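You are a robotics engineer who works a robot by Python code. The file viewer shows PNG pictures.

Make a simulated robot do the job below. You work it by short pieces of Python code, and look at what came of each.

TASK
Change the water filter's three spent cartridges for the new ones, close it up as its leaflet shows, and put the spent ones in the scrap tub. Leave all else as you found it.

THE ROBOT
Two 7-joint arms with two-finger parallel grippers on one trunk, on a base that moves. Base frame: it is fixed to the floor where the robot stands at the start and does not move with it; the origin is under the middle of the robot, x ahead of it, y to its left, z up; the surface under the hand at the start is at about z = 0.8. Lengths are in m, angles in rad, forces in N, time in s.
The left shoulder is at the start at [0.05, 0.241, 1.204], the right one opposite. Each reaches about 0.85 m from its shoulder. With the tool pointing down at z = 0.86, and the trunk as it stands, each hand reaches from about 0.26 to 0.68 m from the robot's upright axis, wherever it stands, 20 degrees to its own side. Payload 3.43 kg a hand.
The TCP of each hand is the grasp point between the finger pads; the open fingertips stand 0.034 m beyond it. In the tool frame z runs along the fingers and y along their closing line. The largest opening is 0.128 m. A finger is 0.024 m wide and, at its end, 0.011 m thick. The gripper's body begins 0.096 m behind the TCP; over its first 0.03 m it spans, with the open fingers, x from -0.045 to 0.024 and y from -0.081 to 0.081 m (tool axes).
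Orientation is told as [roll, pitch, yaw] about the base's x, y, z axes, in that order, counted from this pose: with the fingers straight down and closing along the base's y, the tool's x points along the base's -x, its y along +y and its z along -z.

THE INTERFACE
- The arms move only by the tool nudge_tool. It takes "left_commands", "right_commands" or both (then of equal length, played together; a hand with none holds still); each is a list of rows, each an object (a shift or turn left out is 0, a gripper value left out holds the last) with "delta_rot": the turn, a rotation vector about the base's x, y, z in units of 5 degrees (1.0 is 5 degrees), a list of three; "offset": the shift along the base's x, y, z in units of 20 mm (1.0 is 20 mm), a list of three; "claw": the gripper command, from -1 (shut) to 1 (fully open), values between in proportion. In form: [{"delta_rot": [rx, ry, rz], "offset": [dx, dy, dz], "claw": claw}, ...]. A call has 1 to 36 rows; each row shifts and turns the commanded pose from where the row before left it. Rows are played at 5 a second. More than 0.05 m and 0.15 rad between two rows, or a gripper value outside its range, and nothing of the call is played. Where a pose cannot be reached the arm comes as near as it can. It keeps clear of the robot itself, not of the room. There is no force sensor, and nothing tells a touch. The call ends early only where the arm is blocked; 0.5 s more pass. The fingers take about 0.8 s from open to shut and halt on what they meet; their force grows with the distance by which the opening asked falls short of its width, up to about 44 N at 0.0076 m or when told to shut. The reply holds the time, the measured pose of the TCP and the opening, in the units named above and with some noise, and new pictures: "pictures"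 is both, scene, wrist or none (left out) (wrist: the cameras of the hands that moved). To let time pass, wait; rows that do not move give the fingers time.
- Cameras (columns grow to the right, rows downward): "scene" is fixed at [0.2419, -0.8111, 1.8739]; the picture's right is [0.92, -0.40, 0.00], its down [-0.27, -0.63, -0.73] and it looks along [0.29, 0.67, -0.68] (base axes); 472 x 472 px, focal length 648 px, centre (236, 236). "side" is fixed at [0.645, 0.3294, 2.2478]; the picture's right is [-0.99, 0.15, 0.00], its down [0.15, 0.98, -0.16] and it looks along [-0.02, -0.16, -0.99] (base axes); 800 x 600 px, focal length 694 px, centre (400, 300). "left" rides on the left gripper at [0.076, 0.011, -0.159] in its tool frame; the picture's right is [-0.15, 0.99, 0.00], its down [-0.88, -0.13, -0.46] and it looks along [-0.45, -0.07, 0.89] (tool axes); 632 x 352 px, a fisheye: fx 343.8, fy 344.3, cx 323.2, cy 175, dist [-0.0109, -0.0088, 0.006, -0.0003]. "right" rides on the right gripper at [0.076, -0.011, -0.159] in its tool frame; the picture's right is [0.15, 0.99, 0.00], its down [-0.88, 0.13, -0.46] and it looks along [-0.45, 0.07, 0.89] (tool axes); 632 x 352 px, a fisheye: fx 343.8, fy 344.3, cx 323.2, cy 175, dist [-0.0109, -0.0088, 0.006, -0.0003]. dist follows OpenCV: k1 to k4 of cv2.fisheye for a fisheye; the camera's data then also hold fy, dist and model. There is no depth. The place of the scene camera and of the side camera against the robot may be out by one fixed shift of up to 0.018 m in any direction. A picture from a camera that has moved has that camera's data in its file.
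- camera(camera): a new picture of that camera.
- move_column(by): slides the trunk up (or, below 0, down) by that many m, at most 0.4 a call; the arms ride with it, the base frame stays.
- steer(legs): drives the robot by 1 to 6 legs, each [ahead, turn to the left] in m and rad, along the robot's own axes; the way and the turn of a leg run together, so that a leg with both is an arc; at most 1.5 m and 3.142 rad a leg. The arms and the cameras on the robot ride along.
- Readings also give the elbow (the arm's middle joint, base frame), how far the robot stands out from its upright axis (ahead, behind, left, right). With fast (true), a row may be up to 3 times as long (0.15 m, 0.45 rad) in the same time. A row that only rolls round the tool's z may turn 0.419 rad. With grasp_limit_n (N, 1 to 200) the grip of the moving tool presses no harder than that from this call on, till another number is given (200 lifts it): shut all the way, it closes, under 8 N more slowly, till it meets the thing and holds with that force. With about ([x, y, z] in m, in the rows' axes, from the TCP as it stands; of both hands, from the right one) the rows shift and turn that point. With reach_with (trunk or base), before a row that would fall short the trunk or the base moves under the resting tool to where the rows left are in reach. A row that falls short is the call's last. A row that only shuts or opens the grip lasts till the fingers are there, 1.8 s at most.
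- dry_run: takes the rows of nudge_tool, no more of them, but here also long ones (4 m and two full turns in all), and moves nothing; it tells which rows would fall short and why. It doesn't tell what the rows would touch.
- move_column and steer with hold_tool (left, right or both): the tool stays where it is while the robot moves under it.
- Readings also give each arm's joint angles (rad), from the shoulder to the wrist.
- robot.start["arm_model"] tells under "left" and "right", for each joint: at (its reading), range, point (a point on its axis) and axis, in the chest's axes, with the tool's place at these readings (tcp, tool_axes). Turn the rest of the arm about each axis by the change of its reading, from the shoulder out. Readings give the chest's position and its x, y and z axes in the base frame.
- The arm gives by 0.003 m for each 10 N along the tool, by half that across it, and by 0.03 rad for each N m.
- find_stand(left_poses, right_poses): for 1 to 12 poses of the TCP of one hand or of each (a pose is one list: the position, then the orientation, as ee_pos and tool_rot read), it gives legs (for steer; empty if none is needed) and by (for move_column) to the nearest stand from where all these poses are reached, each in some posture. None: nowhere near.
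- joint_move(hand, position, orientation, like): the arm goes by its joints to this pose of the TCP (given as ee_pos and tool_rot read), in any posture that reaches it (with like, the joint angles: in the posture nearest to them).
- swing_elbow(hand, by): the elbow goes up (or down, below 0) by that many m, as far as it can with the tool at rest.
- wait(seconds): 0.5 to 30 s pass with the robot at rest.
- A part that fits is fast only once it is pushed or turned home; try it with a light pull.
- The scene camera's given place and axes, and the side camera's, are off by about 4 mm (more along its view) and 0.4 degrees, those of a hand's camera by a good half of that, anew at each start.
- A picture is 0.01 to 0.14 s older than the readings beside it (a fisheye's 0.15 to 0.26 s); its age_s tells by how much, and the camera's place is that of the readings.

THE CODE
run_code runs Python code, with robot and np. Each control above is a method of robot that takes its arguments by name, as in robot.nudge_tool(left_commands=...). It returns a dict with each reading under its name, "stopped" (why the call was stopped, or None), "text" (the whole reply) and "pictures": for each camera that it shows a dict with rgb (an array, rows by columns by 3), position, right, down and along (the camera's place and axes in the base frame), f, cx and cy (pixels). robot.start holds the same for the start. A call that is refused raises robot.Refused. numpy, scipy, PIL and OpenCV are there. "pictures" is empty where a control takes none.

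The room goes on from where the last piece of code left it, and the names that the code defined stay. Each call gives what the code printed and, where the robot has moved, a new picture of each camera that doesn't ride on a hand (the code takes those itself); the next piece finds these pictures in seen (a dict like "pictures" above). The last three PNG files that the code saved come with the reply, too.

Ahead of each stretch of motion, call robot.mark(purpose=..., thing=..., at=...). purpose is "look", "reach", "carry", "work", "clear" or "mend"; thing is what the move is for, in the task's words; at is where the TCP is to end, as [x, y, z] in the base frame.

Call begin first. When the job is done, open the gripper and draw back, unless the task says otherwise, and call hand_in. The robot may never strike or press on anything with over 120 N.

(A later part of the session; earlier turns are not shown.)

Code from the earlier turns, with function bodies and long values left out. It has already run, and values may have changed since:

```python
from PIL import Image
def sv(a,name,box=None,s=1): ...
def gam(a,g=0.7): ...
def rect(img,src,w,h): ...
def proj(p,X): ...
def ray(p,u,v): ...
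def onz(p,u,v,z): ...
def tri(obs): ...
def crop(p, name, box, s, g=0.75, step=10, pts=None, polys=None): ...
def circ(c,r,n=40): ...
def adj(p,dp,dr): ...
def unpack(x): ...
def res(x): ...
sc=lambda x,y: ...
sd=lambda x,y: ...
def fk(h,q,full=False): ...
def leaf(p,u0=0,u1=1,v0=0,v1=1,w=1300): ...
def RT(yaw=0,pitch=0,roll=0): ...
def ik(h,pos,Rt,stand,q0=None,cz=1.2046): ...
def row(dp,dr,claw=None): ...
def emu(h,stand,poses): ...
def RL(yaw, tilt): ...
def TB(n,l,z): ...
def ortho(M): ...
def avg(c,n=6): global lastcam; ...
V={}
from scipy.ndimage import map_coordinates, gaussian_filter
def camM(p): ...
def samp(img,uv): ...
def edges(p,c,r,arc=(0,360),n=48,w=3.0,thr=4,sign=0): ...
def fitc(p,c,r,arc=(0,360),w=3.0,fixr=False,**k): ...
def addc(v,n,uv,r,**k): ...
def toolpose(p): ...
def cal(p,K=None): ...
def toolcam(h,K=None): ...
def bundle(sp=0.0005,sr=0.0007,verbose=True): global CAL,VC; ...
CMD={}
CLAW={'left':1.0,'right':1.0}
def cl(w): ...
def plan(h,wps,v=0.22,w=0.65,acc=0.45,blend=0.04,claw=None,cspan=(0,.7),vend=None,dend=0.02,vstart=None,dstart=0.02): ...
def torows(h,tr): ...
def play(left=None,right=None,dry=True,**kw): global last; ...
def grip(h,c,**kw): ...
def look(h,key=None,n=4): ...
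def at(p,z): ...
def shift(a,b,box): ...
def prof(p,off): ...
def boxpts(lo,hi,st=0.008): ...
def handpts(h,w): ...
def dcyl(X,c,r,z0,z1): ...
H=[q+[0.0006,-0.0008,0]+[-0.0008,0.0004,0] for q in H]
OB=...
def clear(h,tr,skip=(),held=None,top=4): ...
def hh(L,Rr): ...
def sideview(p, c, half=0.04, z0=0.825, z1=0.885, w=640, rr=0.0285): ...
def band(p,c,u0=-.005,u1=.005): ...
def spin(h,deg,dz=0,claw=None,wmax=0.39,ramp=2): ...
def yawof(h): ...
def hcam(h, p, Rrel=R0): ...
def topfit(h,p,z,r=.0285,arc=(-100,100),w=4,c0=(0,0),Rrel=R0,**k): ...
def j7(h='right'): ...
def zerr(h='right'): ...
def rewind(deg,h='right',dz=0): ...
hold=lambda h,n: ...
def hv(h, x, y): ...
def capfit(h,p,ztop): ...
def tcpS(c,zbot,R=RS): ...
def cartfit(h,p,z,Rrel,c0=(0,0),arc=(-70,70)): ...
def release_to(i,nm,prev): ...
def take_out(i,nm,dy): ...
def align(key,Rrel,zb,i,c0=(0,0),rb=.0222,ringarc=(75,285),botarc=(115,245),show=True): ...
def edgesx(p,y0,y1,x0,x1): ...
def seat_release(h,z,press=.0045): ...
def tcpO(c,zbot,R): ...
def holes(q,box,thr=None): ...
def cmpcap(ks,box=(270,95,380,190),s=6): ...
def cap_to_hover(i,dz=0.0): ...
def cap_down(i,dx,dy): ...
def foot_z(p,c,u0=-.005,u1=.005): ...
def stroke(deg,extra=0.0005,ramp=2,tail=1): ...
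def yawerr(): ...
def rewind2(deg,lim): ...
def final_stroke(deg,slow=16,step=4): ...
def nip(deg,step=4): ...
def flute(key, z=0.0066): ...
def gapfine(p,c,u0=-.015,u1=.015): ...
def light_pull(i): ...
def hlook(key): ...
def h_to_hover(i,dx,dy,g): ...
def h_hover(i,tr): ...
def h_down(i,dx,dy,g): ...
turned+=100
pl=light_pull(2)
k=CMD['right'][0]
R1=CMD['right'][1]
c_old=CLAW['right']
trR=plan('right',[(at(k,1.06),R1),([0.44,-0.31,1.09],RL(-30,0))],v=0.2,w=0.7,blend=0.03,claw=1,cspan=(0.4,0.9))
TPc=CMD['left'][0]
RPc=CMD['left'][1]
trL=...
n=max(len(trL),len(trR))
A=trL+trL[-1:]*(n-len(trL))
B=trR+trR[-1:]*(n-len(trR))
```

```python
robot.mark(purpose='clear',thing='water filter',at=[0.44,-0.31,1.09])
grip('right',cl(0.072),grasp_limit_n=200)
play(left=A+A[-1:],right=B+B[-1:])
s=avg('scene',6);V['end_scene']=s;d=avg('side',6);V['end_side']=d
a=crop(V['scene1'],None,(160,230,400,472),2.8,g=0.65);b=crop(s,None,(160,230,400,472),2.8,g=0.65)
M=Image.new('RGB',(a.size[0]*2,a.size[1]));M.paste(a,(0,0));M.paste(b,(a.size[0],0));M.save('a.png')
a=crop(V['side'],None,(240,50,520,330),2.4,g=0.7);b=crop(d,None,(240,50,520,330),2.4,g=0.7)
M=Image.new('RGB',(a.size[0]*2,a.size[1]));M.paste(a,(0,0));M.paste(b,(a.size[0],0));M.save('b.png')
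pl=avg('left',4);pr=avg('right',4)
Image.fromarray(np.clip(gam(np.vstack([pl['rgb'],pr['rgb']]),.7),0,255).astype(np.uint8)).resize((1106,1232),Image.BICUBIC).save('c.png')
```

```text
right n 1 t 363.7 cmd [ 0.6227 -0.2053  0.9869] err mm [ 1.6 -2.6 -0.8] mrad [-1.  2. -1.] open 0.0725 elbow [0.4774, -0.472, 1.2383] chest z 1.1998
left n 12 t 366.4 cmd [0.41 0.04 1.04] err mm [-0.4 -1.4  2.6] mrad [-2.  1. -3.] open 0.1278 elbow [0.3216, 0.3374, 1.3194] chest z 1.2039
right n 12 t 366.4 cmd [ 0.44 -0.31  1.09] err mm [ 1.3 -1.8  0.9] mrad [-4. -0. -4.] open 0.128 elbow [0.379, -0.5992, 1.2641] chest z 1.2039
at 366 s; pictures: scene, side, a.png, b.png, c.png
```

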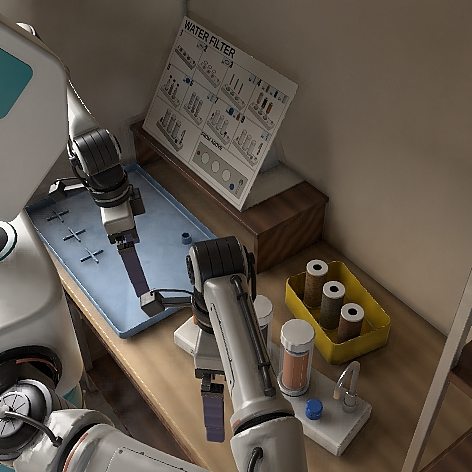

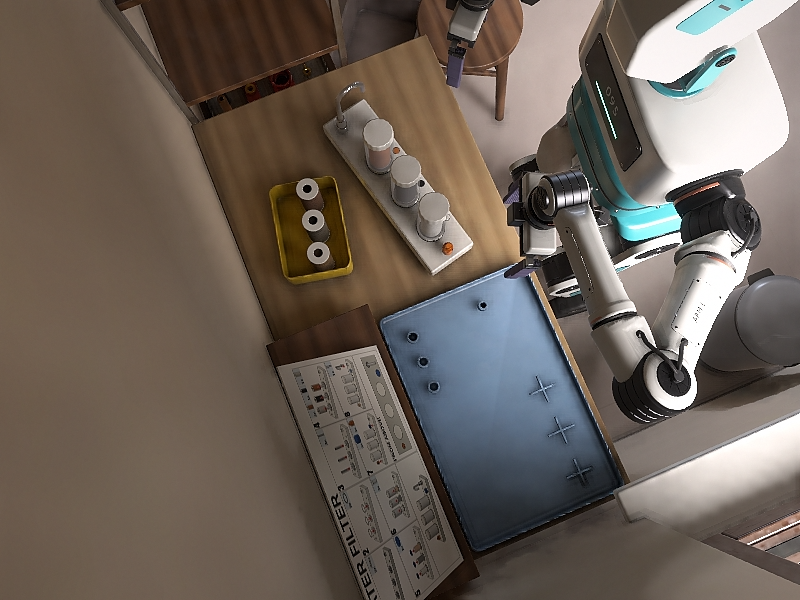

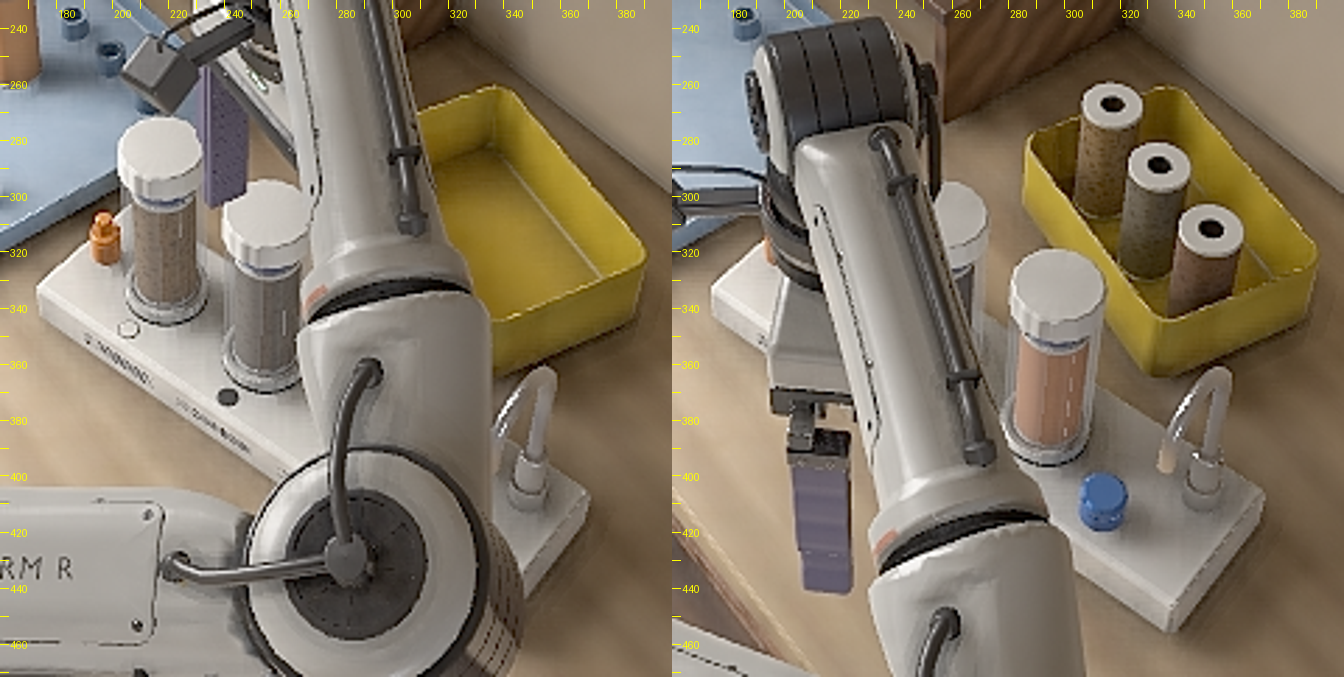

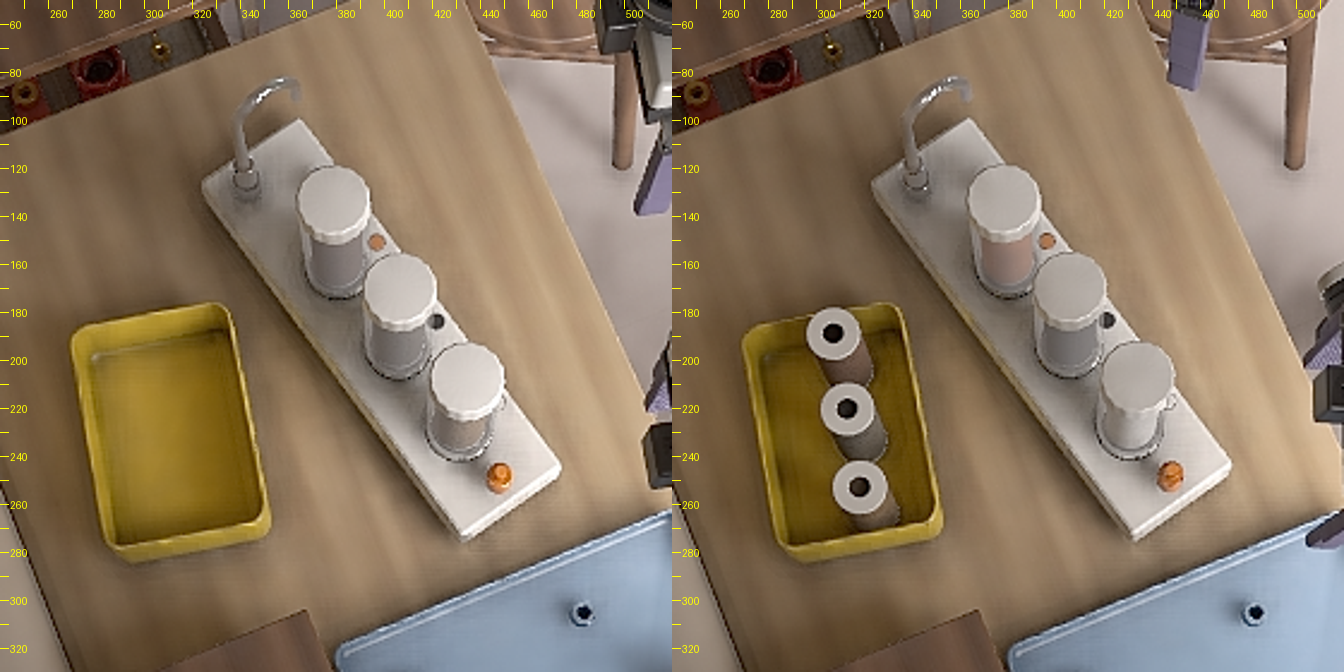

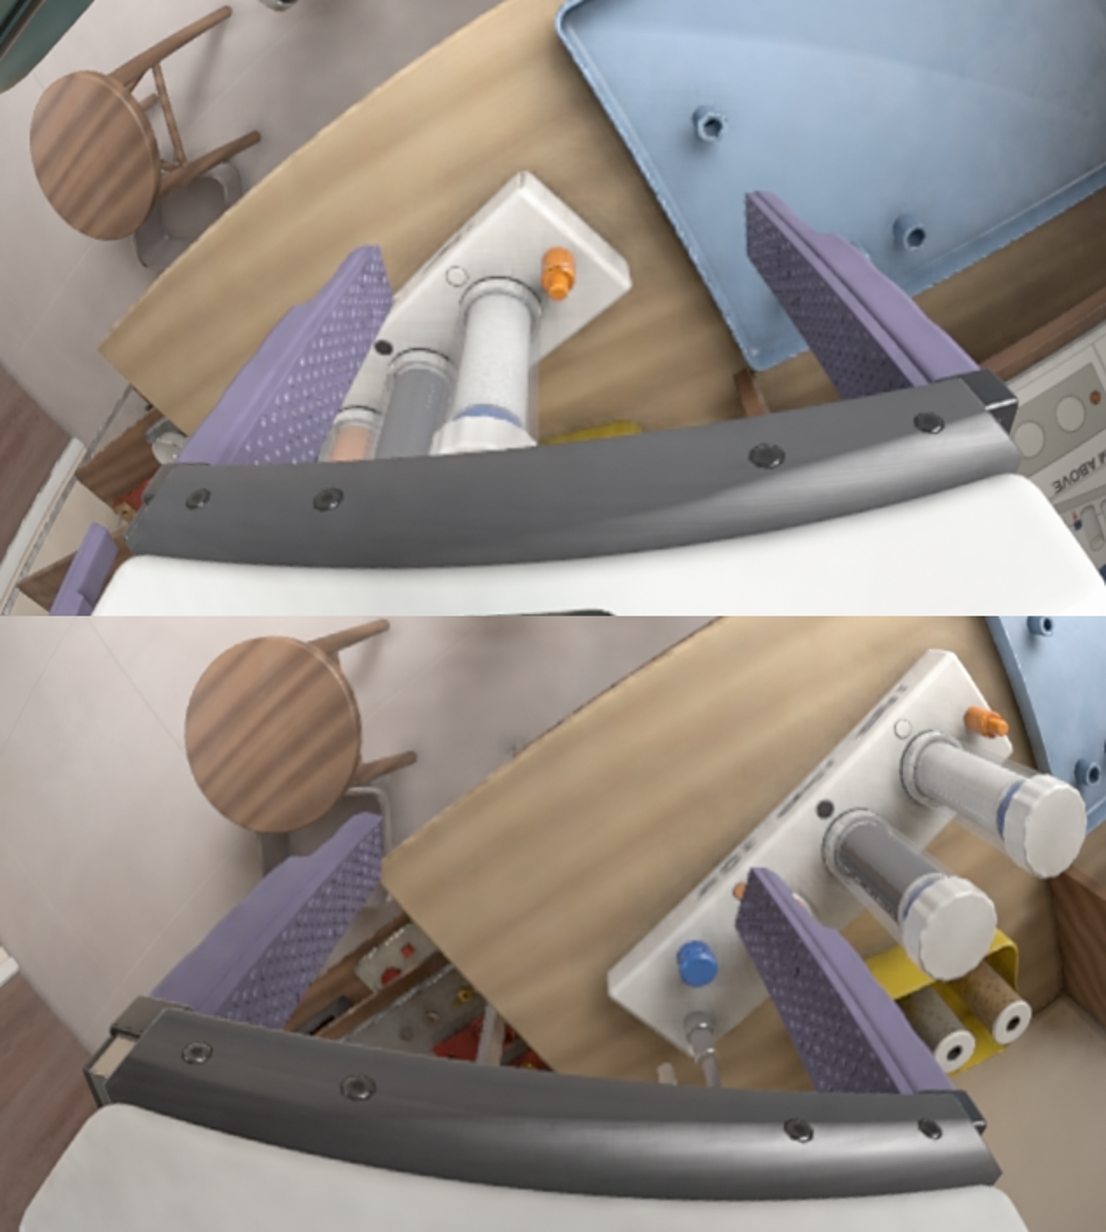

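```python
crop(V['end_scene'],'a.png',(135,10,305,215),6,g=0.7)
crop(V['end_side'],'b.png',(270,335,480,600),4.5,g=0.7).rotate(180).save('b.png')
df=np.abs(gaussian_filter(V['end_side']['rgb'].astype(float),(1,1,0))-gaussian_filter(V['side']['rgb'].astype(float),(1,1,0)))
Image.fromarray(np.clip(df*3,0,255).astype(np.uint8)).save('c.png')
```

```text
at 366 s; pictures: a.png, b.png, c.png
```

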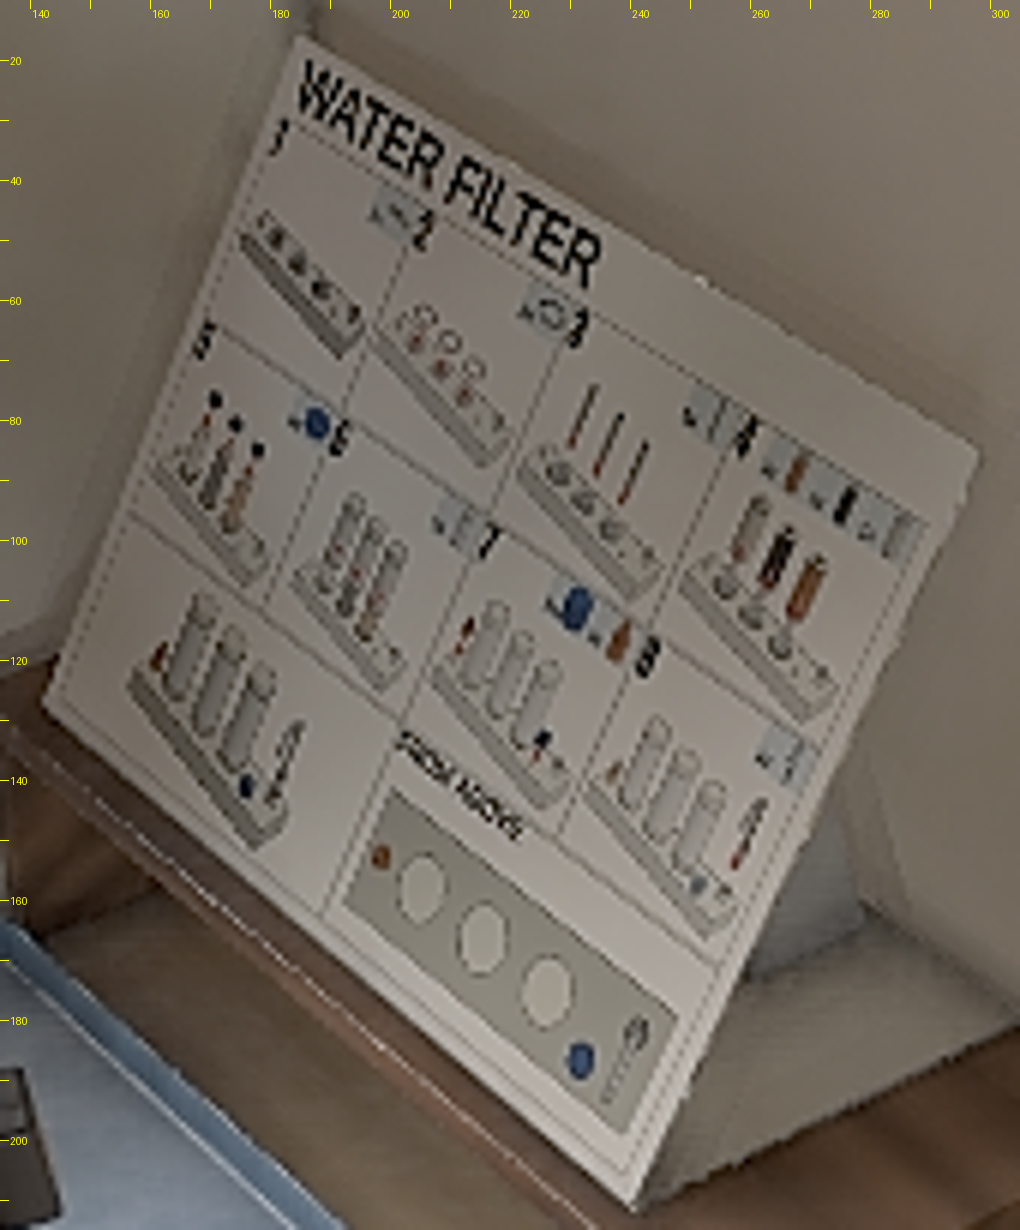

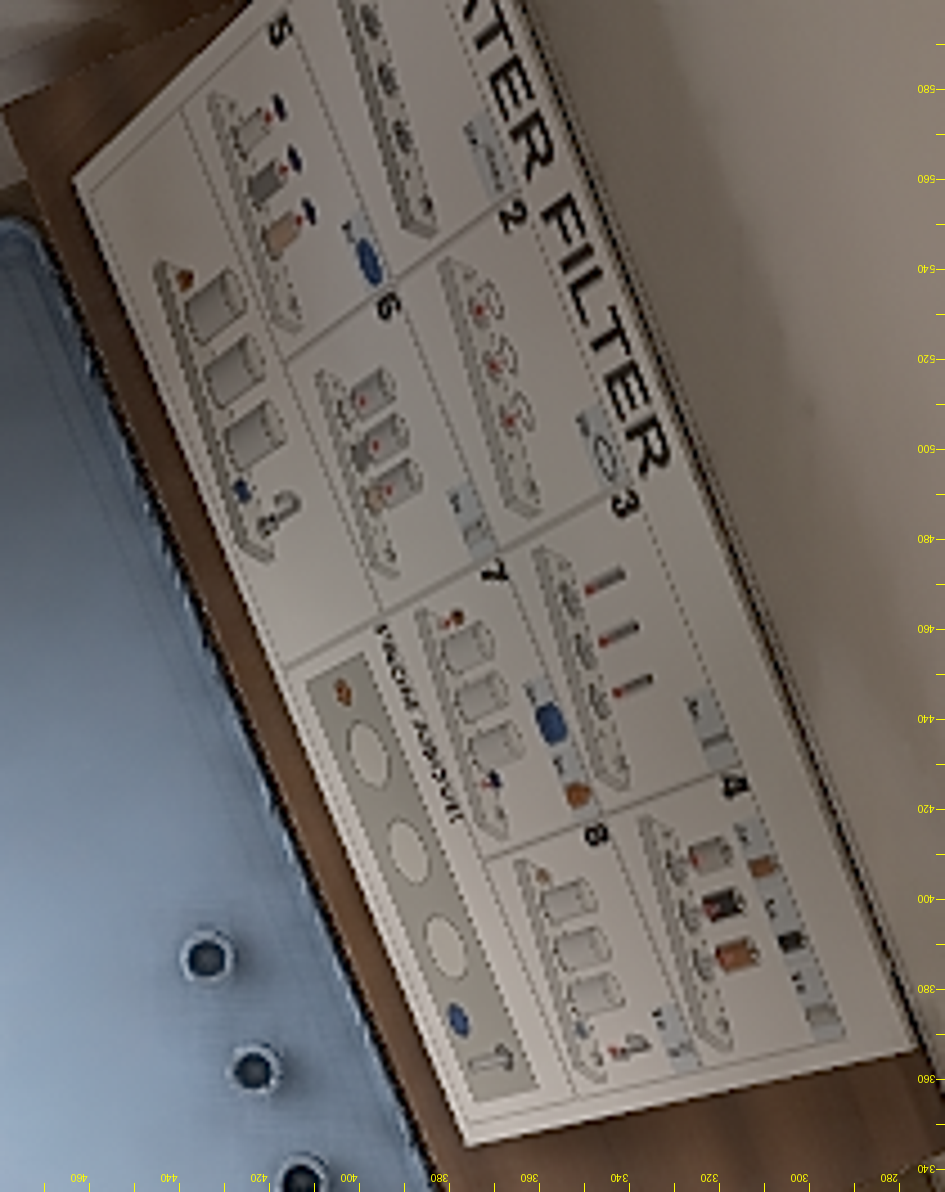

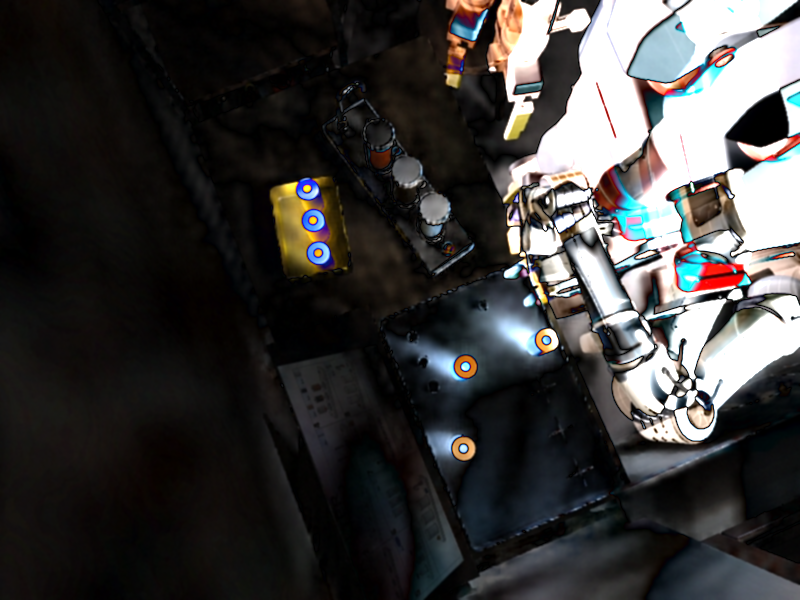

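Request:
hand_in()

```text
Handed in.
```

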